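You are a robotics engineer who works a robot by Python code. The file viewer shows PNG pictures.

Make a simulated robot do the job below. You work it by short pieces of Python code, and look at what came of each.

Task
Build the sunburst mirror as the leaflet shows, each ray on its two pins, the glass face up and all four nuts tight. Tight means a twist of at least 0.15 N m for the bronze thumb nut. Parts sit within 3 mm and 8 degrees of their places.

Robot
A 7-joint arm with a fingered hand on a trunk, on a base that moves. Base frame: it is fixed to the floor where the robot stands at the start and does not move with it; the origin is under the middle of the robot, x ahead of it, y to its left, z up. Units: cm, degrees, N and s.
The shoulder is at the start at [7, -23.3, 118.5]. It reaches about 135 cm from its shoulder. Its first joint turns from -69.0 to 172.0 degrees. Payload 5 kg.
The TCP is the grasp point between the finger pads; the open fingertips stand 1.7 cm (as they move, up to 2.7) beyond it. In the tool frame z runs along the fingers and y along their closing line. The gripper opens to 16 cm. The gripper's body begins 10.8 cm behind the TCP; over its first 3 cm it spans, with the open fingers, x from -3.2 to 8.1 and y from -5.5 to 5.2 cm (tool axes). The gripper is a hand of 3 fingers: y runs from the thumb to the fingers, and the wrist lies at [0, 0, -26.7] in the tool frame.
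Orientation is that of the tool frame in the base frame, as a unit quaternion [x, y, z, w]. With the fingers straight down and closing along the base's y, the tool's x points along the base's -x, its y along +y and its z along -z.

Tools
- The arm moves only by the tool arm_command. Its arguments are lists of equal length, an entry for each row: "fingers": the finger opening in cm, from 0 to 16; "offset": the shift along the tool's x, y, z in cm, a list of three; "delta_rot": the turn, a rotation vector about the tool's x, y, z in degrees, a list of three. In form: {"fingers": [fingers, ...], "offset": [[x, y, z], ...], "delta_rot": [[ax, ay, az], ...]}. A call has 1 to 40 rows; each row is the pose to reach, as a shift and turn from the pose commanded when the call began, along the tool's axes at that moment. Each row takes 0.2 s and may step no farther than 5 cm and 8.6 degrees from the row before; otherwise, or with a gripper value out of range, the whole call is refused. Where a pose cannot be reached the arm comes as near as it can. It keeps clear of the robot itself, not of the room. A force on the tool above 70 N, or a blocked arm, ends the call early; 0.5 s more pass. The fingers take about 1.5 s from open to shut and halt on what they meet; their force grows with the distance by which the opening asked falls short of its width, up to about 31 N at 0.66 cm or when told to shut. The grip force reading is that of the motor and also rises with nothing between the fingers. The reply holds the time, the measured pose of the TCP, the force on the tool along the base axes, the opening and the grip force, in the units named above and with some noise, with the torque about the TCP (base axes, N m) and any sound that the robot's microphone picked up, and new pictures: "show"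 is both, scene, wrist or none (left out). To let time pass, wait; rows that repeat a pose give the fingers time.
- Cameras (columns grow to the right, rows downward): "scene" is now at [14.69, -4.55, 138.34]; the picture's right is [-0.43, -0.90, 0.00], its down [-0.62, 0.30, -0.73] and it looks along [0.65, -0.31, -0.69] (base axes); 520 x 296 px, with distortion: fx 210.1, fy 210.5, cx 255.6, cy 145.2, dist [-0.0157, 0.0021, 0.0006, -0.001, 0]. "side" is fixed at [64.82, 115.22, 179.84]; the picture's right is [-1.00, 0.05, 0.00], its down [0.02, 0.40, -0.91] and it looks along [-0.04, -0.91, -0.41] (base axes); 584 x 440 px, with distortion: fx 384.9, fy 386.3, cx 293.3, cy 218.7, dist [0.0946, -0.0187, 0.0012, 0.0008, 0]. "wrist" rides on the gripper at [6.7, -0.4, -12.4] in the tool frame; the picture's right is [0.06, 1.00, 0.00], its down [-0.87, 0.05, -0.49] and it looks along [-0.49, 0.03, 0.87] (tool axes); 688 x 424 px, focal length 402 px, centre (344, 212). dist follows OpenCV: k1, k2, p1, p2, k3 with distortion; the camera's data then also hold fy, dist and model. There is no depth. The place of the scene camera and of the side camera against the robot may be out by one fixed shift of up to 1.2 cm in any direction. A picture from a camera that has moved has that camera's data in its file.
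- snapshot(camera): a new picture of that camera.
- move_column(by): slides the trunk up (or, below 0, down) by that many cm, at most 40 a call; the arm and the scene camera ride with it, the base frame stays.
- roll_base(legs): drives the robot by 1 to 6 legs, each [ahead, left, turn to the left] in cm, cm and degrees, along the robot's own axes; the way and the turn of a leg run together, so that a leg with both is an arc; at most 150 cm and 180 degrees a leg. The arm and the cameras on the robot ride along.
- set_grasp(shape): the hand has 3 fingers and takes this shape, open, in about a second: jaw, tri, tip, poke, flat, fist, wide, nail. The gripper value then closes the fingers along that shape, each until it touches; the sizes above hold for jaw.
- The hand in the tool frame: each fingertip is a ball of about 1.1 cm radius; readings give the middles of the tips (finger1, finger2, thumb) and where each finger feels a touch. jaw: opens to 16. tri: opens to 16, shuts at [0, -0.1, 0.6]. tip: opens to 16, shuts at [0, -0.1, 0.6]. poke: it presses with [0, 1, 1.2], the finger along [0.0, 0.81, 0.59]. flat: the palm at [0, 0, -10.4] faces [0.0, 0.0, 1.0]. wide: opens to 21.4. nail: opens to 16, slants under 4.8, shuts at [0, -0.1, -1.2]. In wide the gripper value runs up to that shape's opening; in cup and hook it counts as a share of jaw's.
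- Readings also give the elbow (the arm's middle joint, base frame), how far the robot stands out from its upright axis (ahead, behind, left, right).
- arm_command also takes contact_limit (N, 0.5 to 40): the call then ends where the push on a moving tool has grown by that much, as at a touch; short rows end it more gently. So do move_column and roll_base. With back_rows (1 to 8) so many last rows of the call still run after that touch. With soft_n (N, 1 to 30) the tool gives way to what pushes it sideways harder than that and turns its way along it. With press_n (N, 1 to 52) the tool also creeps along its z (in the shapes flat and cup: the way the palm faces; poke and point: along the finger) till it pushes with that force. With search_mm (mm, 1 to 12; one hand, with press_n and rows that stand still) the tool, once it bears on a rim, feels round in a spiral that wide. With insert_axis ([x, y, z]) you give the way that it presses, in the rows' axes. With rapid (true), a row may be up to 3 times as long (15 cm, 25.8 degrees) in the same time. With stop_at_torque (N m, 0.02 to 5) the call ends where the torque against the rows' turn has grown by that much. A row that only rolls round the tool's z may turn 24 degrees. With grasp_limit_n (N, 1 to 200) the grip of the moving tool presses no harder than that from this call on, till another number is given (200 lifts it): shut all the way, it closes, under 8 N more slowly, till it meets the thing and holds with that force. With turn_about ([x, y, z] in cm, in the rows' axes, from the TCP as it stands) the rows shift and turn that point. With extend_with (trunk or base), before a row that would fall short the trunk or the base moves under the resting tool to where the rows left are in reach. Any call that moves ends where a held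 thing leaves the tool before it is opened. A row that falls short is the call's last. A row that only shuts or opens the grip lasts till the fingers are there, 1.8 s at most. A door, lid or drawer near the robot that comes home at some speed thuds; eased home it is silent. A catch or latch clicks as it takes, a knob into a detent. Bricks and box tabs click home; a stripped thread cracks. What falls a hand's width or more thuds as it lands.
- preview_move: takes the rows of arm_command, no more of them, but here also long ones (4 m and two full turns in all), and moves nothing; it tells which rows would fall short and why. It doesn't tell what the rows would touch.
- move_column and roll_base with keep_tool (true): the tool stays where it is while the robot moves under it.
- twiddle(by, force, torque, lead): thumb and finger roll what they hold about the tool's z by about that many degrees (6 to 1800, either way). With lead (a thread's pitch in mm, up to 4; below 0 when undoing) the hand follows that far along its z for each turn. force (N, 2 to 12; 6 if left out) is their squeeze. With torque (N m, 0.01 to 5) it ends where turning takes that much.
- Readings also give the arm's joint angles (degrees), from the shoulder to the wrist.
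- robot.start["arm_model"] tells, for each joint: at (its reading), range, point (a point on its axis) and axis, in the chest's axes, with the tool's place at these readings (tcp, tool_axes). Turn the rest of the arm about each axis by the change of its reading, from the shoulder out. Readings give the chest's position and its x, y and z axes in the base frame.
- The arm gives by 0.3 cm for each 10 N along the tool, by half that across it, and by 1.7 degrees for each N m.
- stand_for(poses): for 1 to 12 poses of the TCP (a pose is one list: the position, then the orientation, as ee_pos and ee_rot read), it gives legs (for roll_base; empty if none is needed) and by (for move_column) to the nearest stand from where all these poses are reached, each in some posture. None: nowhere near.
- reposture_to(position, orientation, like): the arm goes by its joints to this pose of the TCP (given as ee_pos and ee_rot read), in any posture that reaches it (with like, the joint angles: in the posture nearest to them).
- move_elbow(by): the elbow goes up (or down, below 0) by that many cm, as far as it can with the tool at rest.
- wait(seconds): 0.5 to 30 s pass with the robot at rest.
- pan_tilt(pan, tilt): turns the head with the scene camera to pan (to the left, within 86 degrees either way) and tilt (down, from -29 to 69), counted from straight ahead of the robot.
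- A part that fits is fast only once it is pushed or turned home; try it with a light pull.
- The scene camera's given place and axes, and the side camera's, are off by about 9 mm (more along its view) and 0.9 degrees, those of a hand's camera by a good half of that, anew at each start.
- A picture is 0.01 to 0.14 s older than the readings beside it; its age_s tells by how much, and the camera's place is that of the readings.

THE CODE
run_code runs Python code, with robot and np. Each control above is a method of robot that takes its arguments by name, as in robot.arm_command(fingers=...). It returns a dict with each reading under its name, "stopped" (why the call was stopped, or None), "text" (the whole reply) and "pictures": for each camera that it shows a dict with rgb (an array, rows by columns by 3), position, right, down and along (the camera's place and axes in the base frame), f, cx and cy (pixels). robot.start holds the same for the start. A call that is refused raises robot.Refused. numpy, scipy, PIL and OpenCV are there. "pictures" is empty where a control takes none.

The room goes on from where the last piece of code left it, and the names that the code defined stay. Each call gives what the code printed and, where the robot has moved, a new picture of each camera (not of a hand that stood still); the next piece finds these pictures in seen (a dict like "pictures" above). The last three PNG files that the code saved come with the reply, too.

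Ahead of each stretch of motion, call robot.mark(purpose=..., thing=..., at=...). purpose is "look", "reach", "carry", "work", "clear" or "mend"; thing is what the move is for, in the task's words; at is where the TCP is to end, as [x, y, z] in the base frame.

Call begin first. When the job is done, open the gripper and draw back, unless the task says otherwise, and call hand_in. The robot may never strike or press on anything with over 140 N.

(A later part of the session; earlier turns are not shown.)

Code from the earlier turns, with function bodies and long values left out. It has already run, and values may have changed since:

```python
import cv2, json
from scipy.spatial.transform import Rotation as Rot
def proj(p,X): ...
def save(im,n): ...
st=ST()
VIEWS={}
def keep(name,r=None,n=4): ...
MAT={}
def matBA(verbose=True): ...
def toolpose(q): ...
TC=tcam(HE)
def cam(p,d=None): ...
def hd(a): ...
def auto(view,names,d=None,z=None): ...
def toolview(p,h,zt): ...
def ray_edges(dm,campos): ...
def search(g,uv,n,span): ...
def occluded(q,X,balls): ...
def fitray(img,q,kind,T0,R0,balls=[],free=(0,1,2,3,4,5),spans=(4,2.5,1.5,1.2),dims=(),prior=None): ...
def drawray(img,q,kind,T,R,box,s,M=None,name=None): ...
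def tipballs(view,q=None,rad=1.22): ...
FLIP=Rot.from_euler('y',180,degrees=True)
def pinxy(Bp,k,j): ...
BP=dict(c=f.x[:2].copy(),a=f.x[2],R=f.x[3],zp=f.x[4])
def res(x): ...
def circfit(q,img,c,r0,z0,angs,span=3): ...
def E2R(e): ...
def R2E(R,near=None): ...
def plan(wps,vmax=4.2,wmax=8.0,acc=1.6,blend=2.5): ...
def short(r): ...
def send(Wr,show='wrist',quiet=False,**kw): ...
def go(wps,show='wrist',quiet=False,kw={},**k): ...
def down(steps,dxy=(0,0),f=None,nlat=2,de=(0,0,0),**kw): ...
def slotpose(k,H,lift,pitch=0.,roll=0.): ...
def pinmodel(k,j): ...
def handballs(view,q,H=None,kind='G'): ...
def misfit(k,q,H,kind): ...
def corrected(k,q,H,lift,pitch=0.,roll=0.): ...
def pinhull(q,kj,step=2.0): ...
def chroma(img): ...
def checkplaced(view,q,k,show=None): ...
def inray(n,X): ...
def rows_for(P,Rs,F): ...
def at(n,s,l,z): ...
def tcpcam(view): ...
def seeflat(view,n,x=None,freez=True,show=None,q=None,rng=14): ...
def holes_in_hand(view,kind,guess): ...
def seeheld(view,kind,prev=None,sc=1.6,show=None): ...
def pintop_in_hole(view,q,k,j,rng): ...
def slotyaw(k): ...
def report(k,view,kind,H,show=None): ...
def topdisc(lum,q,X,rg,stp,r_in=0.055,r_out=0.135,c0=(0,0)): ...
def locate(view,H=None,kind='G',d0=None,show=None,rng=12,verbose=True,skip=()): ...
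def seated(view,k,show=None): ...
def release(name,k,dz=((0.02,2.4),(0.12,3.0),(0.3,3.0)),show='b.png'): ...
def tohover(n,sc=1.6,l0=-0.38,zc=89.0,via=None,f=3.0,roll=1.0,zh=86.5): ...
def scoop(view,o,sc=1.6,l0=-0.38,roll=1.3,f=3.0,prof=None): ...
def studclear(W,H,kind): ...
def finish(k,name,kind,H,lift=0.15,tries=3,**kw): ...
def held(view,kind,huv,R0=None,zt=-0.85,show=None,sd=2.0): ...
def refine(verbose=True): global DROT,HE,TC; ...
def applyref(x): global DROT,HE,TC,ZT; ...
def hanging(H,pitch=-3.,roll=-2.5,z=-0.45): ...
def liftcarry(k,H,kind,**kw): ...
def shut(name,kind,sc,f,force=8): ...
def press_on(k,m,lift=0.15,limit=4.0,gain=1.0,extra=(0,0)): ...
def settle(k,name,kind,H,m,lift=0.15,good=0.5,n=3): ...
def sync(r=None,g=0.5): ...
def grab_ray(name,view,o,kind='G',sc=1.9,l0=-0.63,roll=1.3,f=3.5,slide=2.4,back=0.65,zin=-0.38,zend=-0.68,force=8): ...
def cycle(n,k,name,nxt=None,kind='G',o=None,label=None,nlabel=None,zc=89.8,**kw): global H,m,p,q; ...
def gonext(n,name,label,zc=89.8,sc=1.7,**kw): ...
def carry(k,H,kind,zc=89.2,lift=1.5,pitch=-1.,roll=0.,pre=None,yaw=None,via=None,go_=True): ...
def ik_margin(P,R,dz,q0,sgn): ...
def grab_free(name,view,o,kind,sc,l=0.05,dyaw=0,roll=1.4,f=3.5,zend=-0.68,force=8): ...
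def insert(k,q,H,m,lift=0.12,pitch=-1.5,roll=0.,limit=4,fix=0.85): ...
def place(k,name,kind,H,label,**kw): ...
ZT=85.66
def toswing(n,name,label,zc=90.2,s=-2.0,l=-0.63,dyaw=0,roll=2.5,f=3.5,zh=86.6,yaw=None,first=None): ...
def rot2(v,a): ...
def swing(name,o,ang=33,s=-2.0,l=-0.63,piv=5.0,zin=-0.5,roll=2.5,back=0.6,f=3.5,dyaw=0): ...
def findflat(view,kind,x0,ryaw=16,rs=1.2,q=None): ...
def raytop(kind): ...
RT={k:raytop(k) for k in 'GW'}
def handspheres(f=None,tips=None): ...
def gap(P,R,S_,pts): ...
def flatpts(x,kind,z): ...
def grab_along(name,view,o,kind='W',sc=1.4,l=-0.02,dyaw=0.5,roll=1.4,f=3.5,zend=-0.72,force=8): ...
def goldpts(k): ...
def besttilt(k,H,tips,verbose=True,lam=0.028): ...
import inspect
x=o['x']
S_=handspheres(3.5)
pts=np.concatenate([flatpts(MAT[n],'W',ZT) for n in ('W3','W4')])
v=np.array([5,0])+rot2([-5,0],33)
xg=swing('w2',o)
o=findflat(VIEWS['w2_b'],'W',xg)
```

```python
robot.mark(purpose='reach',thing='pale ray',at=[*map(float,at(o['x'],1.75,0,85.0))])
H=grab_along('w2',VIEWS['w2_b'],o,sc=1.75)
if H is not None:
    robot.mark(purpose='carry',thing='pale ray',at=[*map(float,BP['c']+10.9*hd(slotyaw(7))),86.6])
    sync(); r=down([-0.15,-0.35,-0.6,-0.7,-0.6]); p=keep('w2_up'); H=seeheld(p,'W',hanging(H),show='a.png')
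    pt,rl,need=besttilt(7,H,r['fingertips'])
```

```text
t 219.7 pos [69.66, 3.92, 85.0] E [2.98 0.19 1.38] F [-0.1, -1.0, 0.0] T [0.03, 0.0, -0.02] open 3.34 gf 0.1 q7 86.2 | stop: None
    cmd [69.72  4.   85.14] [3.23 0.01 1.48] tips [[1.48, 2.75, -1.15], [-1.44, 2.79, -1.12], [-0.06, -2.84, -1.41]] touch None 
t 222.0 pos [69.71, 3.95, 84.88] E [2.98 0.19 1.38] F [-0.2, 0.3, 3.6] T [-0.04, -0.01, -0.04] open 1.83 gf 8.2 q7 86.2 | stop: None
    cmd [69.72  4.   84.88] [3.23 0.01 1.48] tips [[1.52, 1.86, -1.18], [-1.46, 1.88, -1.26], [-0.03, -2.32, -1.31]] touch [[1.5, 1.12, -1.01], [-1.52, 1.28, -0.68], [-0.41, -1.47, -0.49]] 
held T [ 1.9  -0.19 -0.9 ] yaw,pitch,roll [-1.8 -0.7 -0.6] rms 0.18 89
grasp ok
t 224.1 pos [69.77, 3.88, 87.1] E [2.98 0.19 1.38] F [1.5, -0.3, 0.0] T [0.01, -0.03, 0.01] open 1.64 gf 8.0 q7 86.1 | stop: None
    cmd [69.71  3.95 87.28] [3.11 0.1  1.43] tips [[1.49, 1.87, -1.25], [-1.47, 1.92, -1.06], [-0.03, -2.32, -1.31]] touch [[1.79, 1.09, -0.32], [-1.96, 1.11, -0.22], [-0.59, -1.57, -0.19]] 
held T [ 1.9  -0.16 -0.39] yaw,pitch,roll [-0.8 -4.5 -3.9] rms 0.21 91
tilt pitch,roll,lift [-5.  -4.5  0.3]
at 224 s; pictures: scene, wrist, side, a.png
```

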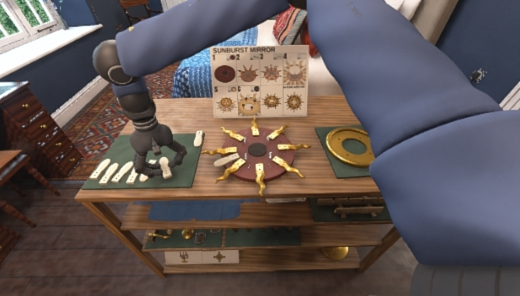

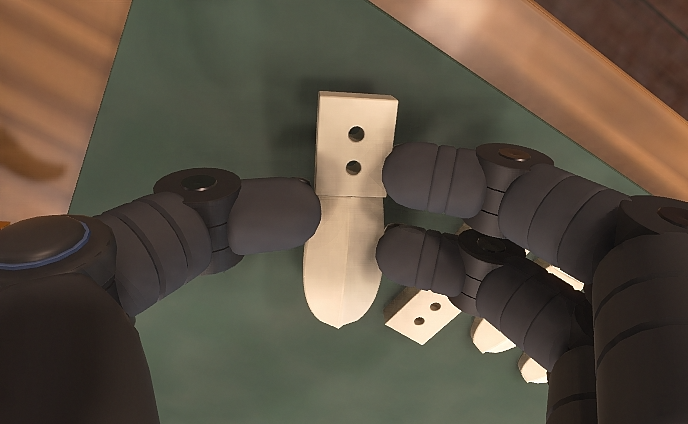

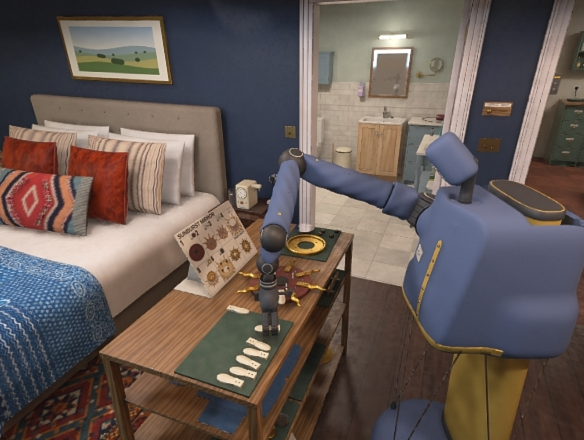

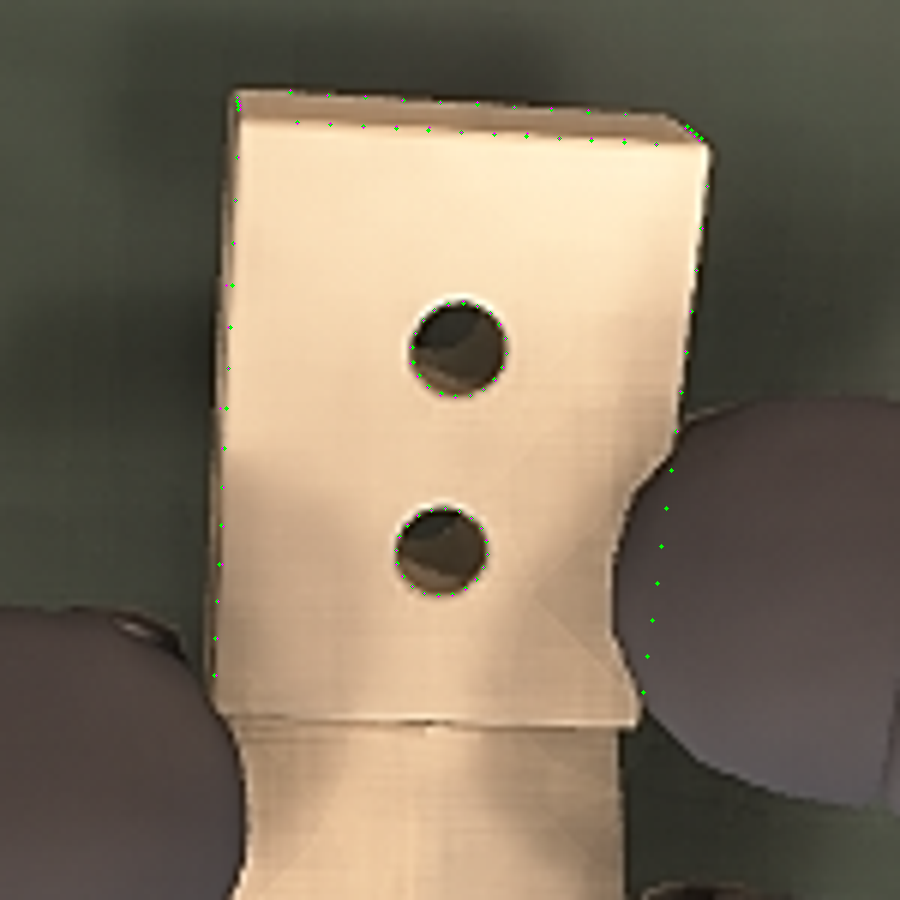

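```python
k=7
r=carry(k,H,'W',zc=89.4,lift=1.45,pitch=-4,roll=-3.5)
if not r['stopped']:
    p=keep('w2_hover'); H,q,m,ee=report(k,p,'W',H,'a.png')
```

```text
carry z 89.4 stud gap 1.83 rows 21 every row is in reach
t 228.6 pos [57.56, -20.52, 87.95] E [137.08   0.34   0.24] F [1.1, 0.6, 0.0] T [0.03, -0.05, 0.02] open 1.67 gf 8.3 q7 -51.2 | stop: None
    cmd [ 57.62 -20.52  87.82] [137.14   0.48   0.42] tips [[1.49, 1.87, -1.25], [-1.55, 1.89, -1.2], [-0.03, -2.32, -1.31]] touch [[2.01, 1.15, -0.36], [-2.17, 1.26, -0.24], [-0.61, -1.52, -0.18]] 
held T [ 1.92 -0.2  -0.38] yaw,pitch,roll [-1.3 -5.9 -3.5] rms 0.24 91
locate d [-0.2   0.13 -0.04 -0.06  0.06 -0.07] t9.0:0.0,0.2 t9.1:2.8,1.8 T6.0:-0.1,-0.0 T6.1:0.1,-0.2 T8.0:-0.5,-0.5 T5.0:-0.0,0.1 T5.1:0.0,0.1
MISFIT rad/tang/lift [[0.13, 0.05, 1.45], [0.12, 0.04, 1.56]] ypr [-0.7 -5.6 -3. ]
at 229 s; pictures: scene, wrist, side, a.png
```

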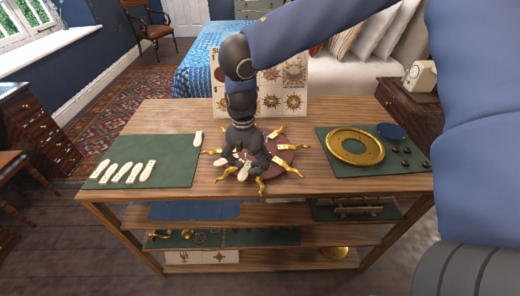

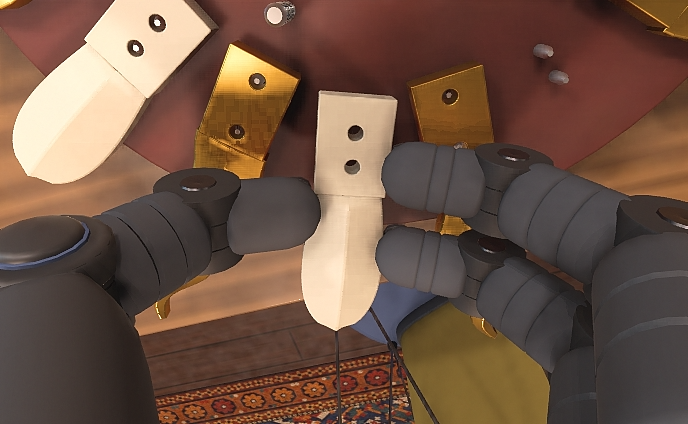

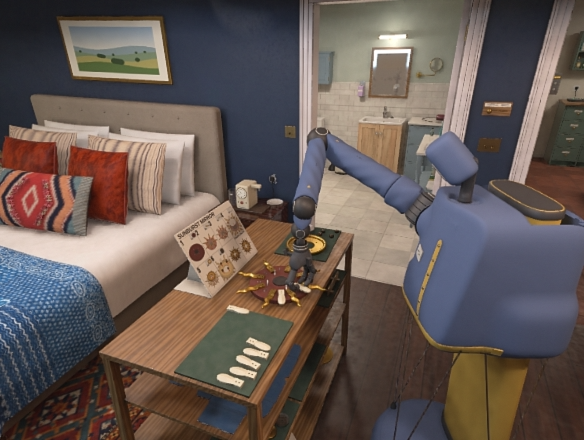

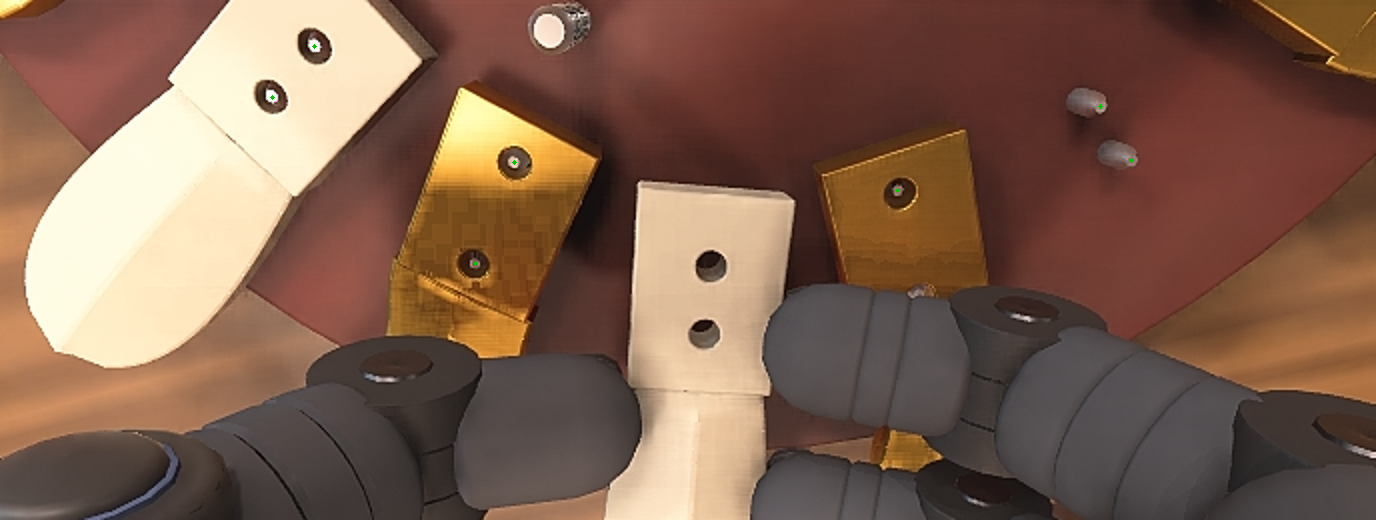

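```python
r=insert(k,q,H,m,lift=0.3,pitch=-4,roll=-3.5,limit=4)
p=keep('w2_down'); H,q,m,ee=report(k,p,'W',H,'a.png')
```

```text
t 230.6 pos [57.6, -20.61, 87.06] E [137.65   1.92  -0.13] F [0.2, 1.7, -0.1] T [0.03, 0.05, 0.05] open 1.66 gf 7.6 q7 -51.2 | stop: stopped in row 8: the force on the tool changed by as much as was asked; the commanded pose now lies on the row's line, as far along as the tool got
    cmd [ 57.71 -20.59  87.06] [137.77   1.81   0.07] tips [[1.53, 1.77, -1.09], [-1.55, 1.89, -1.2], [-0.03, -2.32, -1.31]] touch [[2.04, 1.1, -0.07], [-1.99, 1.13, -0.27], [-0.71, -1.51, -0.21]] 
held T [ 2.09 -0.19 -0.75] yaw,pitch,roll [ -1.7  -7.  -13.3] rms 0.45 73
locate d [-0.22  0.09 -0.05  0.04  0.03 -0.03] t9.0:-0.0,0.2 t9.1:3.1,2.1 T6.0:0.0,-0.1 T6.1:0.1,-0.1 T8.0:-0.4,-0.5 T5.0:-0.0,0.2 T5.1:0.0,0.1
MISFIT rad/tang/lift [[-0.22, -0.14, 1.05], [-0.23, -0.15, 1.15]] ypr [ -0.5  -5.  -13.3]
at 231 s; pictures: scene, wrist, side, a.png
```

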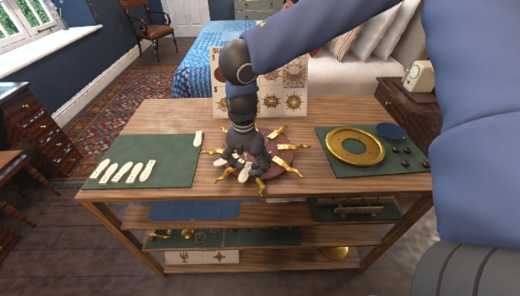

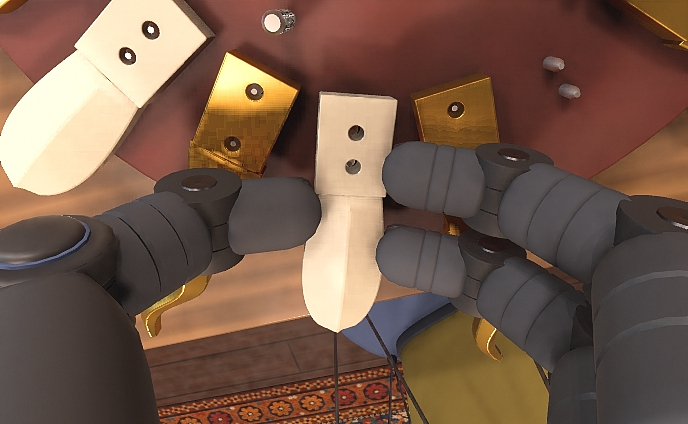

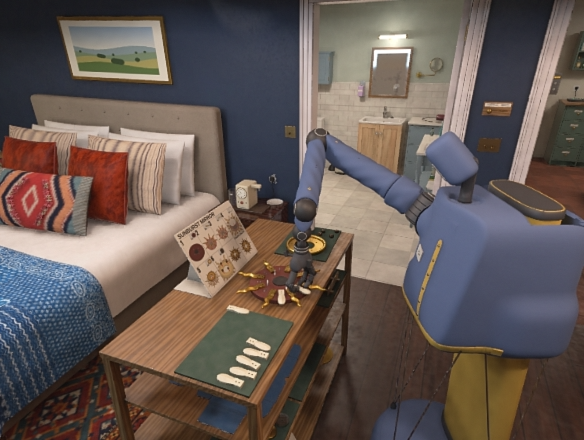

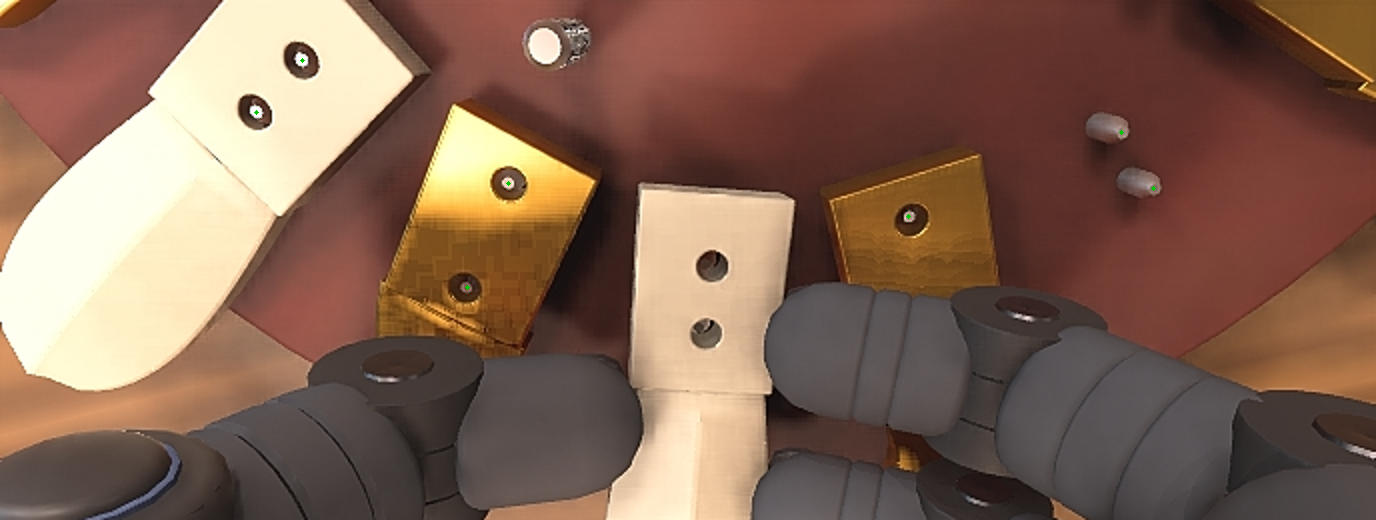

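```python
Hh=seeheld(VIEWS['w2_hover'],'W',dict(T=np.array([1.92,-0.2,-0.38]),R=FLIP*Rot.from_euler('ZYX',[-1.3,-5.9,-3.5],degrees=True)))
p=VIEWS['w2_down']
e0=Hh['ypr']
o2=fitray(p['rgb'],TC,'W',Hh['T'],Hh['R'],tipballs(p),spans=(2,1.5,1.2)); print(o2['T'].round(2),(FLIP.inv()*o2['R']).as_euler('ZYX',degrees=True).round(1),o2['rms'],len(o2['M']))
for HH in (Hh,o2):
    m,e=misfit(k,q,HH,'W'); print(m.round(2),e.round(1))
c=proj(TC,o2['T'])[0].round().astype(int); drawray(p['rgb'],TC,'W',o2['T'],o2['R'],(c[0]-60,c[1]-70,c[0]+60,c[1]+60),7,o2['M'],'a.png')
print(proj(q,pinxy(BP,7,0)),proj(q,pinxy(BP,7,1)),c)
```

```text
held T [ 1.92 -0.2  -0.38] yaw,pitch,roll [-1.3 -6.  -3.4] rms 0.24 91
[ 1.89 -0.17 -0.28] [-1.3 -7.4 -3.7] 0.23405986606863832 82
[[-0.08  0.01  0.66]
 [-0.08  0.01  0.74]] [-0.1 -4.  -3.4]
[[-0.03  0.04  0.55]
 [-0.04  0.04  0.66]] [-0.  -5.4 -3.7]
[[351.681 131.17 ]] [[348.776 162.765]] [354 150]
at 231 s; pictures: a.png
```

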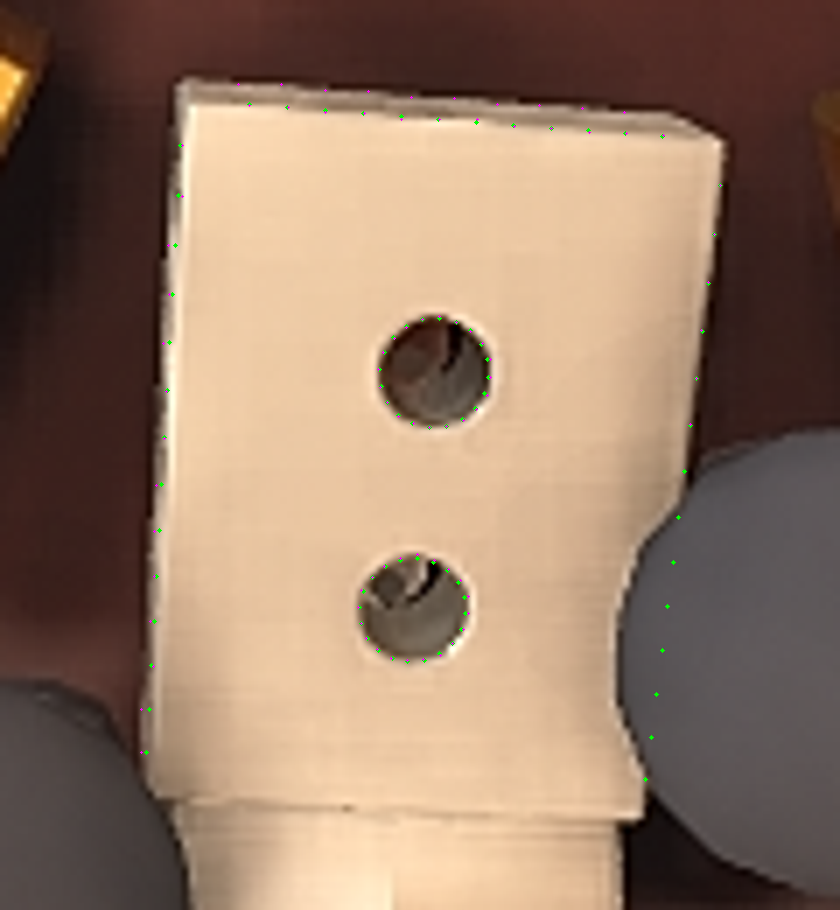

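```python
def seeheld(view,kind,prev=None,sc=1.6,show=None):
    guess=np.array([sc,-0.3,-0.9]) if prev is None else prev['T']
    h,s=holes_in_hand(view,kind,guess)
    if s<35: print('HOLES WEAK',s)
    o=held(view,kind,h,R0=None if prev is None else prev['R'],zt=guess[2],show=show)
    if prev is not None and 'rms' in prev:
        e0=(FLIP.inv()*prev['R']).as_euler('ZYX',degrees=True)
        o2=fitray(view['rgb'],TC,kind,prev['T'],prev['R'],tipballs(view),spans=(2,1.5,1.2),prior=lambda T1,R1: np.r_[((FLIP.inv()*R1).as_euler('ZYX',degrees=True)[1:]-e0[1:])/2*0.35,(T1[2]-prev['T'][2])/0.06*0.35])
        sc_=lambda a:(np.abs(a['e'])<0.5).sum()
        if sc_(o2)>sc_(o)-3:
            o=o2; o['ypr']=(FLIP.inv()*o['R']).as_euler('ZYX',degrees=True); print('  tracked T',o['T'].round(2),o['ypr'].round(1),'rms',round(o['rms'],2),len(o['M']))
    return o
H=seeheld(VIEWS['w2_down'],'W',Hh); m,e=misfit(k,q,H,'W'); print(m.round(2))
r=press_on(k,m,lift=0.3,limit=5)
p=keep('w2_down2'); H,q,m,ee=report(k,p,'W',H,'a.png')
```

```text
held T [ 2.09 -0.19 -0.75] yaw,pitch,roll [ -1.7  -7.  -13.3] rms 0.45 73
  tracked T [ 1.89 -0.17 -0.29] [-1.3 -7.4 -3.7] rms 0.22 82
[[-0.03  0.04  0.56]
 [-0.04  0.04  0.66]]
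t 231.6 pos [57.7, -20.44, 86.68] E [137.55   1.85   0.02] F [-2.2, 2.6, 1.9] T [-0.05, -0.02, 0.0] open 1.64 gf 8.2 q7 -51.1 | stop: None
    cmd [ 57.71 -20.54  86.75] [137.77   1.81   0.07] tips [[1.42, 1.79, -1.24], [-1.53, 1.9, -1.06], [-0.01, -2.19, -1.29]] touch [[1.92, 1.29, -0.2], [-2.01, 1.25, -0.18], [-0.59, -1.47, -0.17]] 
held T [ 1.89 -0.16 -0.37] yaw,pitch,roll [-1.  -6.1 -5. ] rms 0.26 90
  tracked T [ 1.89 -0.16 -0.37] [-1.  -6.1 -4.9] rms 0.27 90
locate d [-0.59  0.11 -0.03 -0.03  0.01  0.08] t9.0:0.6,1.2 t9.1:1.1,0.9 T6.0:0.0,-0.2 T6.1:0.1,-0.3 T8.0:-1.4,-1.0 T5.0:0.0,0.3 T5.1:-0.1,0.2
MISFIT rad/tang/lift [[-0.02, -0.03, 0.36], [-0.02, -0.03, 0.44]] ypr [ 0.1 -3.9 -4.4]
at 232 s; pictures: scene, wrist, side, a.png
```

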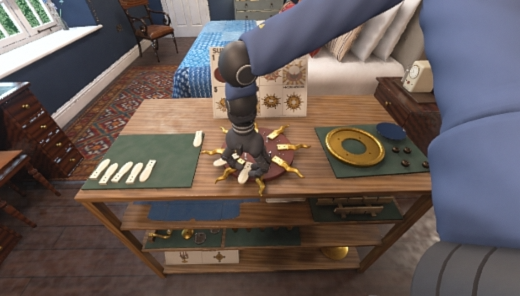

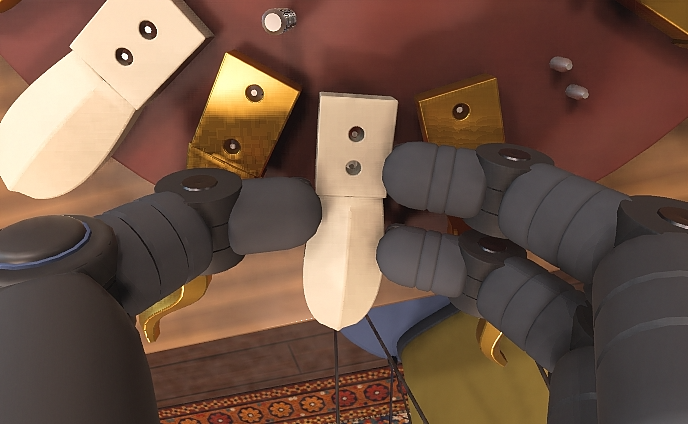

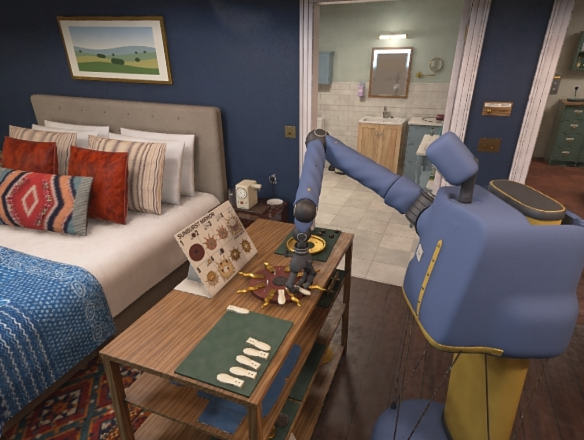

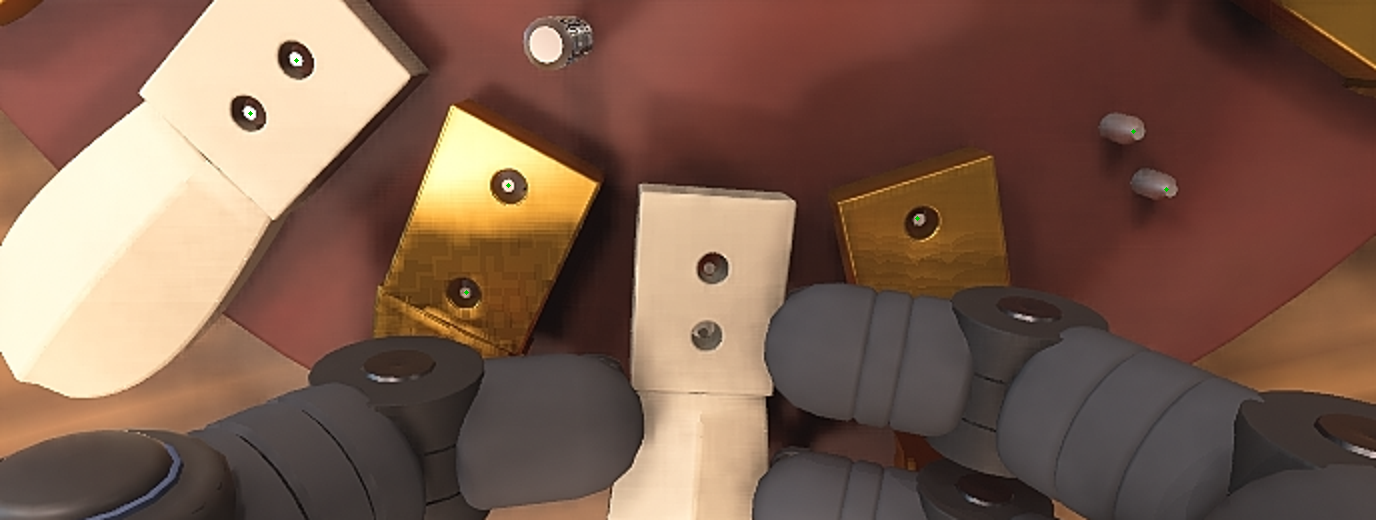

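```python
robot.mark(purpose='clear',thing='pale ray',at=[*map(float,st.p[:2]),87.2])
o=release('w2_rel',7,dz=((0.06,2.3),(0.22,2.8),(0.5,3.0)))
# layout of the remaining pale rays
import matplotlib; matplotlib.use('Agg'); import matplotlib.pyplot as plt
def drawmat(names,hands=(),fn='c.png',lim=((60,92),(-16,32))):
    fig,ax=plt.subplots(figsize=(9,7))
    for n in names:
        P=flatpts(MAT[n] if isinstance(n,str) else n,'W',ZT); ax.scatter(-P[:,1],P[:,0],c=P[:,2],s=6,vmin=84.7,vmax=86.2); 
        if isinstance(n,str): ax.text(-MAT[n][1],MAT[n][0],n,color='r')
    for P,E,S_ in hands:
        C=P+E2R(E).apply(S_[:,:3])
        for c,s in zip(C,S_):
            if c[2]-s[3]<86.4: ax.add_patch(plt.Circle((-c[1],c[0]),s[3],fill=False,color='rgb'[int(s[4])],lw=0.4))
    ax.set_aspect('equal'); ax.set_xlim(-lim[1][1],-lim[1][0]); ax.set_ylim(*lim[0]); ax.grid(); fig.tight_layout(); fig.savefig(fn); plt.close(fig)
drawmat(['W0','W3','W4','W5','W6','W7'])
```

```text
t 233.3 pos [57.7, -20.56, 87.13] E [137.54   1.92  -0.13] F [-1.1, 0.3, 0.7] T [0.0, -0.01, 0.0] open 3.01 gf 0.0 q7 -51.0 | stop: None
    cmd [ 57.71 -20.54  87.25] [137.77   1.81   0.07] tips [[1.59, 2.77, -1.23], [-1.49, 2.62, -1.22], [-0.01, -2.7, -1.29]] touch None 
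locate d [-0.2   0.06 -0.   -0.07  0.01  0.03] t9.0:3.5,2.0 t9.1:0.1,0.2 T6.0:-0.1,-0.2 T6.1:0.2,-0.1 T8.0:-0.5,-0.4 T5.0:-0.1,0.1 T5.1:0.0,0.1
slot 7 radial 0.00 tang -0.03 lift 0.12 ypr [-0.4 -0.4 -0. ] rms 0.15 98
Traceback (most recent call last):
  File "code85", line 4, in <module>
    import matplotlib; matplotlib.use('Agg'); import matplotlib.pyplot as plt
    ^^^^^^^^^^^^^^^^^
ModuleNotFoundError: No module named 'matplotlib'
at 233 s; pictures: scene, wrist, side, b.png
```

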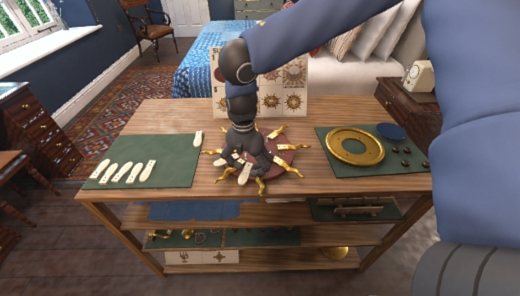

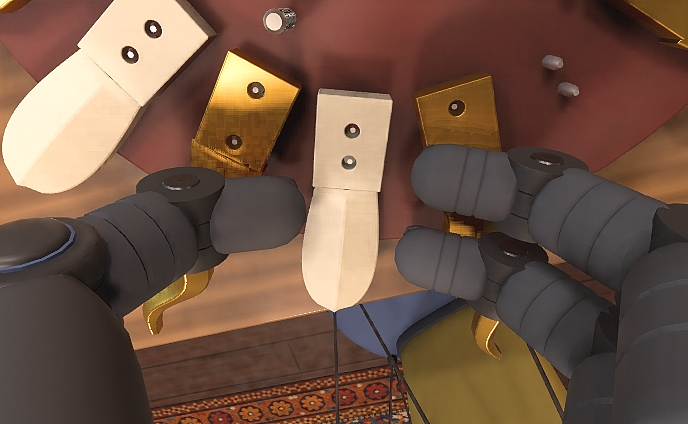

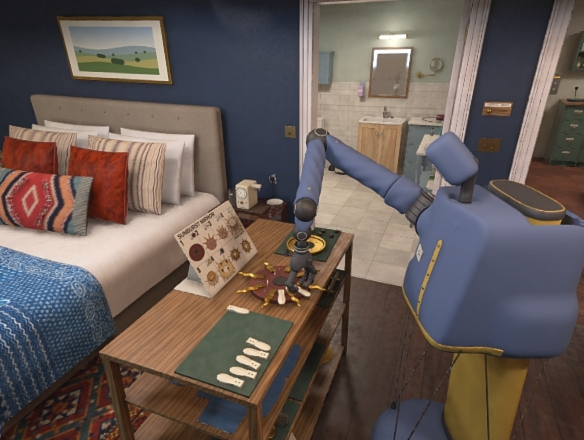

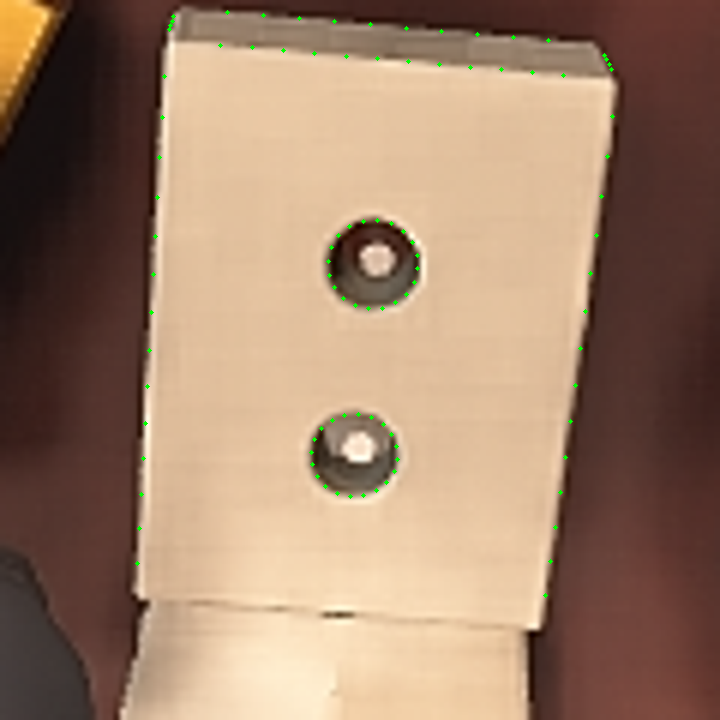

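```python
def drawmat(names,hands=(),fn='c.png',lim=((60,90),(-4,32)),s=26):
    W_=int((lim[1][1]-lim[1][0])*s);H_=int((lim[0][1]-lim[0][0])*s); im=np.full((H_,W_,3),255,np.uint8)
    px=lambda P:(int((lim[1][1]-P[1])*s),int((lim[0][1]-P[0])*s))
    for xx in range(int(lim[0][0]),int(lim[0][1])+1,2): cv2.line(im,px([xx,lim[1][0]]),px([xx,lim[1][1]]),(230,230,230)); cv2.putText(im,str(xx),px([xx,lim[1][1]]),0,0.4,(0,0,0))
    for yy in range(int(lim[1][0]),int(lim[1][1])+1,2): cv2.line(im,px([lim[0][0],yy]),px([lim[0][1],yy]),(230,230,230)); cv2.putText(im,str(yy),px([lim[0][0]+0.2,yy]),0,0.4,(0,0,0))
    for n in names:
        x=MAT[n] if isinstance(n,str) else n
        for P in flatpts(x,'W',ZT): cv2.circle(im,px(P),2,(200,160,60) if isinstance(n,str) else (160,160,160),-1)
        if isinstance(n,str): cv2.putText(im,n,px(x),0,0.6,(200,0,0),2)
    for P,E,S_ in hands:
        C=P+E2R(E).apply(S_[:,:3])
        for c,ss in zip(C,S_):
            if c[2]-ss[3]<86.3: cv2.circle(im,px(c),int(ss[3]*s),[(255,0,0),(0,160,0),(0,0,255)][int(ss[4])],1)
    save(im,fn)
x=MAT['W3']; S_=handspheres(3.5); pts=np.concatenate([flatpts(MAT[n],'W',ZT) for n in ('W4','W5')])
print(inray('W3',flatpts(MAT['W4'],'W',ZT))[:,1].max())
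for s in (-0.4,-0.8,-1.2):
  for dy in (0,-10,-20):
    th=at(x,s,-1.2-1.0,ZT-0.5+1.3); Rr=E2R([x[2]+dy,0,-2]); P=th-Rr.apply([0,-2.9,-1.3]); print(s,dy,gap(P,Rr,S_,pts),gap(P,Rr,S_,flatpts(x,'W',ZT)))
for a in (0,-15,-22,-28,-33):
    v=np.array([5,0])+rot2([-5,0],a); xg=np.r_[at(x,v[0],v[1],0)[:2],x[2]+a]
    print('swing',a,'grab gap',gap(at(xg,1.75,0,ZT-0.72),E2R([xg[2],0,1.4]),S_,pts),'tip gap',np.linalg.norm(flatpts(xg,'W',ZT)[:,None,:2]-pts[None,:,:2],axis=2).min().round(2))
th=at(x,-1.0,-2.2,ZT+0.8); Rr=E2R([x[2]-10,0,-2]); P=th-Rr.apply([0,-2.9,-1.3])
drawmat(['W3','W4','W5','W6','W7',xg],[(P,[x[2]-10,0,-2],S_),(at(xg,1.75,0,ZT-0.72),[xg[2],0,1.4],S_)])
```

```text
-2.1196024516196124
-0.4 0 [5.8  4.98 0.16] [1.25 1.24 0.24]
-0.4 -10 [5.59 4.54 0.28] [1.41 0.87 0.24]
-0.4 -20 [5.33 4.   0.39] [1.41 0.3  0.23]
-0.8 0 [5.96 5.05 0.31] [1.33 1.24 0.24]
-0.8 -10 [5.72 4.58 0.46] [1.41 0.9  0.24]
-0.8 -20 [5.41 4.01 0.58] [1.41 0.35 0.23]
-1.2 0 [6.14 5.13 0.5 ] [1.46 1.24 0.24]
-1.2 -10 [5.87 4.62 0.67] [1.41 0.9  0.24]
-1.2 -20 [5.52 4.03 0.82] [1.41 0.39 0.23]
swing 0 grab gap [ 4.45  4.15 -0.82] tip gap 0.91
swing -15 grab gap [ 5.39  4.52 -0.48] tip gap 0.86
swing -22 grab gap [ 5.78  4.62 -0.2 ] tip gap 0.78
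swing -28 grab gap [6.06 4.66 0.07] tip gap 0.71
swing -33 grab gap [6.27 4.65 0.32] tip gap 0.64
at 233 s; pictures: c.png
```

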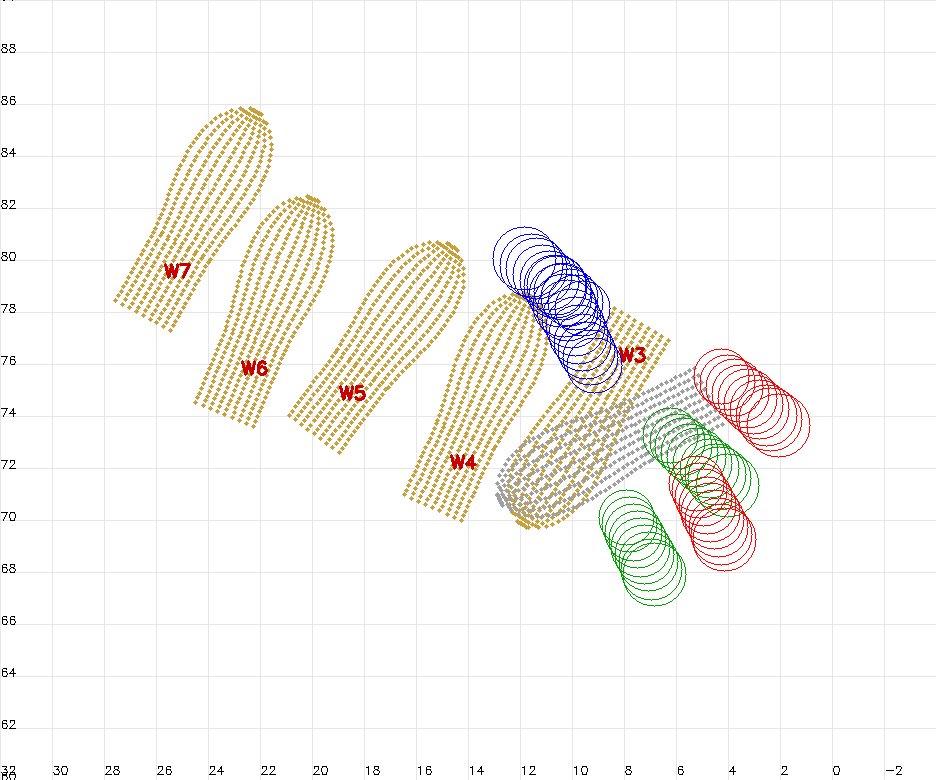

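```python
def thumbpose(x,a,zt,dz,s=-1.2,l=-2.4,piv=6.0,dy=-10,roll=1.0,lb=0):
    v=np.array([piv,0])+rot2([s-piv,l+lb],a); E=[x[2]+a+dy,0,roll]
    return at(x,v[0],v[1],zt+dz+1.28)-E2R(E).apply([-0.03,-2.84,-1.38]),np.array(E)
for a in (0,-8,-16,-24,-34):
    P,E=thumbpose(x,a,ZT,-0.5,dy=-10*(1-a/-34)); print(a,P.round(2),E,gap(P,E2R(E),S_,pts))
for a in (-28,-31,-34):
    v=np.array([6,0])+rot2([-6,0],a); xg=np.r_[at(x,v[0],v[1],0)[:2],x[2]+a]
    print('swing',a,'grab gap',gap(at(xg,1.75,0,ZT-0.72),E2R([xg[2],0,1.4]),S_,pts),'tip gap',np.linalg.norm(flatpts(xg,'W',ZT)[:,None,:2]-pts[None,:,:2],axis=2).min().round(2))
P,E=thumbpose(x,0,ZT,0.95); sync()
W=plan([(*st.p[:2],89.6,*st.e,3.5),(*(P[:2]+[-0.5,-1.0]),89.3,*E,3.5),(*P,*E,3.5)],acc=1.5,blend=1.6,wmax=8.4)
print(len(W),robot.preview_move(**rows_for([w[:3] for w in W],[E2R(w[3:6]) for w in W],W[:,6]))['text'][:300]); print(W.round(1))
```

```text
0 [76.51  7.42 85.11] [139.322   0.      1.   ] [5.69 4.42 0.51]
-8 [76.01  6.6  85.11] [133.675   0.      1.   ] [6.54 5.13 1.07]
-16 [75.39  5.84 85.11] [128.028   0.      1.   ] [7.37 5.83 1.69]
-24 [74.66  5.18 85.11] [122.381   0.      1.   ] [8.17 6.49 2.38]
-34 [73.61  4.49 85.11] [115.322   0.      1.   ] [9.09 7.26 3.3 ]
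swing -28 grab gap [6.52 5.13 0.17] tip gap 1.16
swing -31 grab gap [6.7  5.16 0.34] tip gap 1.17
swing -34 grab gap [6.87 5.18 0.57] tip gap 1.16
12 every row is in reach
fingertips at the last pose, as now bent (base frame): [[75.8, 4.5, 87.8], [73.6, 6.6, 87.8], [78.2, 9.6, 87.8]]
[[ 57.7 -20.6  87.8 137.7   1.9  -0.    3.1]
 [ 58.2 -19.8  89.5 137.7   1.8  -0.    3.5]
 [ 60.2 -16.9  89.6 137.9   1.6   0.1   3.5]
 [ 62.5 -13.5  89.5 138.1   1.4   0.2   3.5]
 [ 64.8 -10.1  89.5 138.3   1.1   0.4   3.5]
 [ 67.1  -6.8  89.4 138.5   0.9   0.5   3.5]
 [ 69.4  -3.4  89.4 138.7   0.7   0.6   3.5]
 [ 71.6  -0.   89.4 138.9   0.4   0.8   3.5]
 [ 73.9   3.3  89.3 139.1   0.2   0.9   3.5]
 [ 75.8   6.2  88.9 139.3   0.    1.    3.5]
 [ 76.4   7.2  87.2 139.3   0.    1.    3.5]
 [ 76.5   7.4  86.6 139.3   0.    1.    3.5]]
at 233 s; pictures: scene, wrist, side
```

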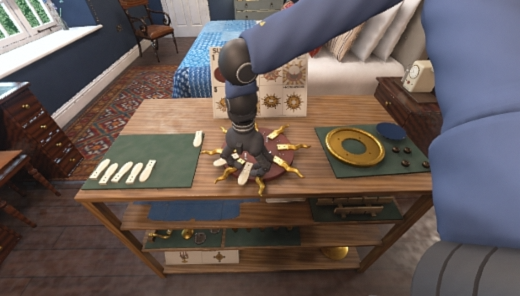

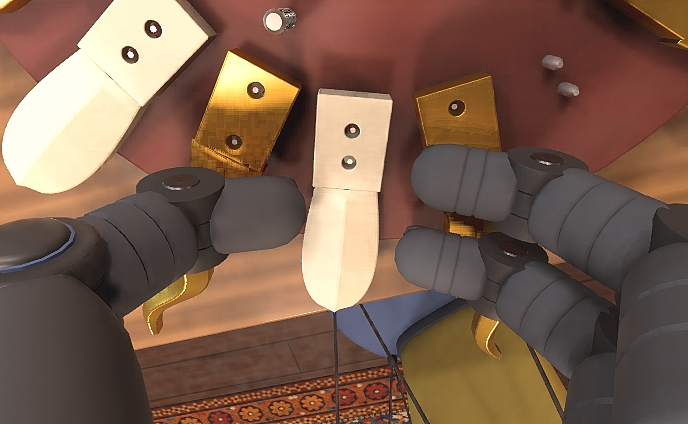

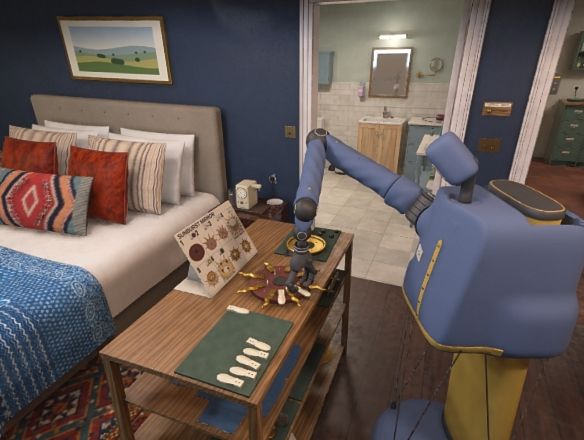

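```python
robot.mark(purpose='reach',thing='pale ray',at=[76.5,7.4,85.2])
r=send(W); p=keep('w3_a'); o=seeflat(p,'W3',show='a.png')
try: o4=seeflat(p,'W4',rng=6)
except Exception as ex: print(ex)
```

```text
t 235.9 pos [76.5, 7.31, 86.44] E [139.51   0.14   1.05] F [-0.3, -0.2, 0.0] T [0.01, -0.02, -0.04] open 3.4 gf 0.0 q7 -55.0 | stop: None
    cmd [76.51  7.42 86.56] [139.32   0.     1.  ] tips [[1.47, 2.8, -1.19], [-1.51, 2.82, -1.15], [0.04, -2.94, -1.33]] touch None 
W3 at [ 76.13   8.13 149.53] z 85.74 moved [ 0.03 -0.03  0.21] rms 0.2 98
W4 at [ 72.06  14.65 -24.36] z 85.78 moved [ 0.09 -0.02 -0.01] rms 0.11 88
at 236 s; pictures: scene, wrist, side, a.png
```

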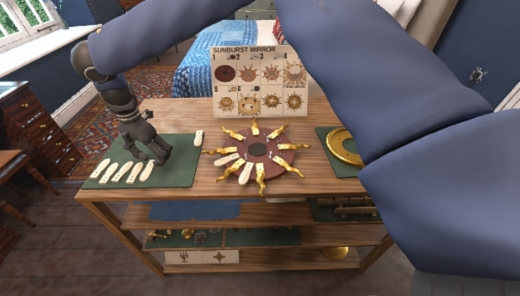

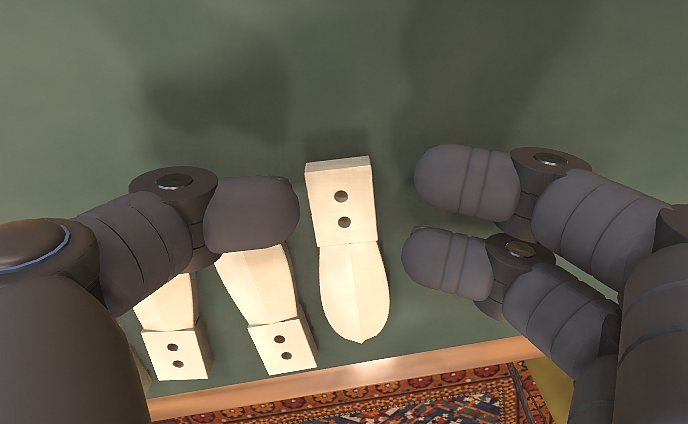

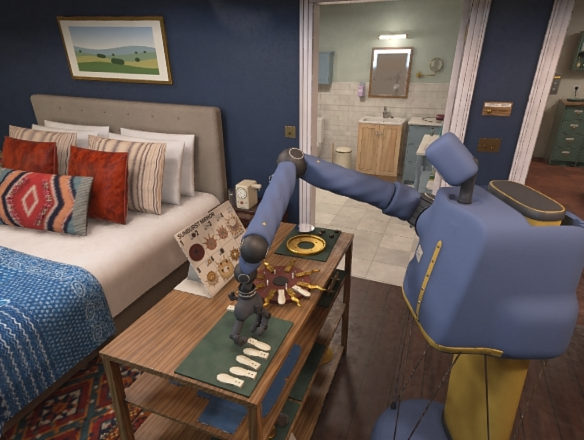

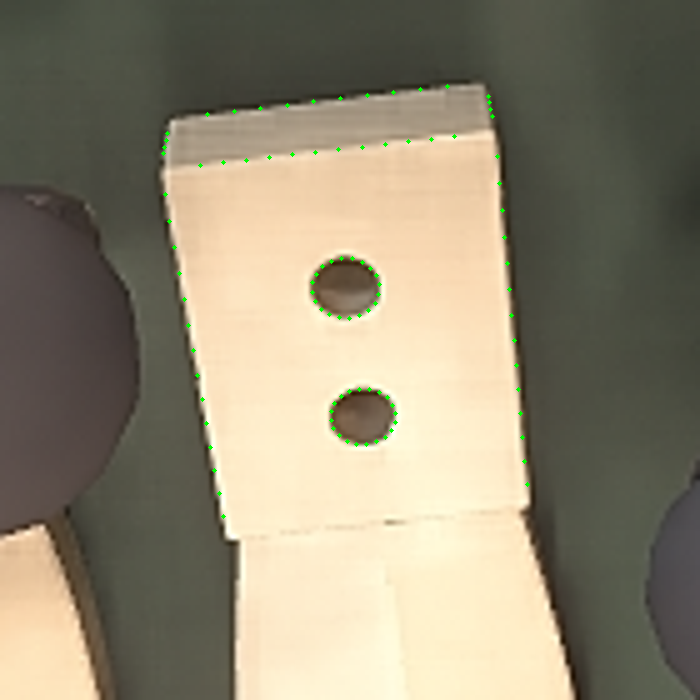

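```python
def swing_thumb(name,o,ang=-37,back=0.35):
    view=VIEWS[name+'_a']; P,R=toolpose(tcpcam(view)); x=o['x']; zt=o['T'][2]; e0=R2E(R,st.e[0])
    def row(a,lb,dz):
        Pn,E=thumbpose(x,a,zt,dz,dy=-10+12*a/ang,lb=lb); return [*(st.p+Pn-P),*(st.e+E-e0),3.5]
    n=int(np.ceil(abs(ang)/4.6))
    W=[row(0,0,0.35),row(0,0,-0.1),row(0,0,-0.44)]+[row(ang*(i+1)/n,0,-0.5) for i in range(n)]+[row(ang,-back,-0.5)]
    r=send(W,contact_limit=12); p=keep(name+'_b')
    v=np.array([6,0])+rot2([-6,0],ang+2); return np.r_[at(x,v[0],v[1],0)[:2],x[2]+ang+2]
robot.mark(purpose='work',thing='pale ray',at=[73.4,4.4,85.2])
xg=swing_thumb('w3',o); o=findflat(VIEWS['w3_b'],'W',xg)
print('grab',gap(at(o['x'],1.75,0,ZT-0.72),E2R([o['x'][2],0,1.4]),S_,pts))
```

```text
t 239.0 pos [73.59, 4.49, 85.26] E [114.49  -0.11   0.89] F [0.4, 0.2, -0.7] T [0.02, 0.01, -0.02] open 3.4 gf 0.0 q7 -29.3 | stop: None
    cmd [73.67  4.47 85.31] [114.35  -0.14   0.95] tips [[1.47, 2.8, -1.19], [-1.51, 2.82, -1.15], [0.04, -2.94, -1.33]] touch None 
coarse 90 [ 0.08  0.08 -8.5 ]
W at [ 73.51   5.82 113.17] z 85.69 moved [-0.01  0.02  7.13] rms 0.14 98
grab [6.78 5.   0.69]
at 239 s; pictures: scene, wrist, side
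```

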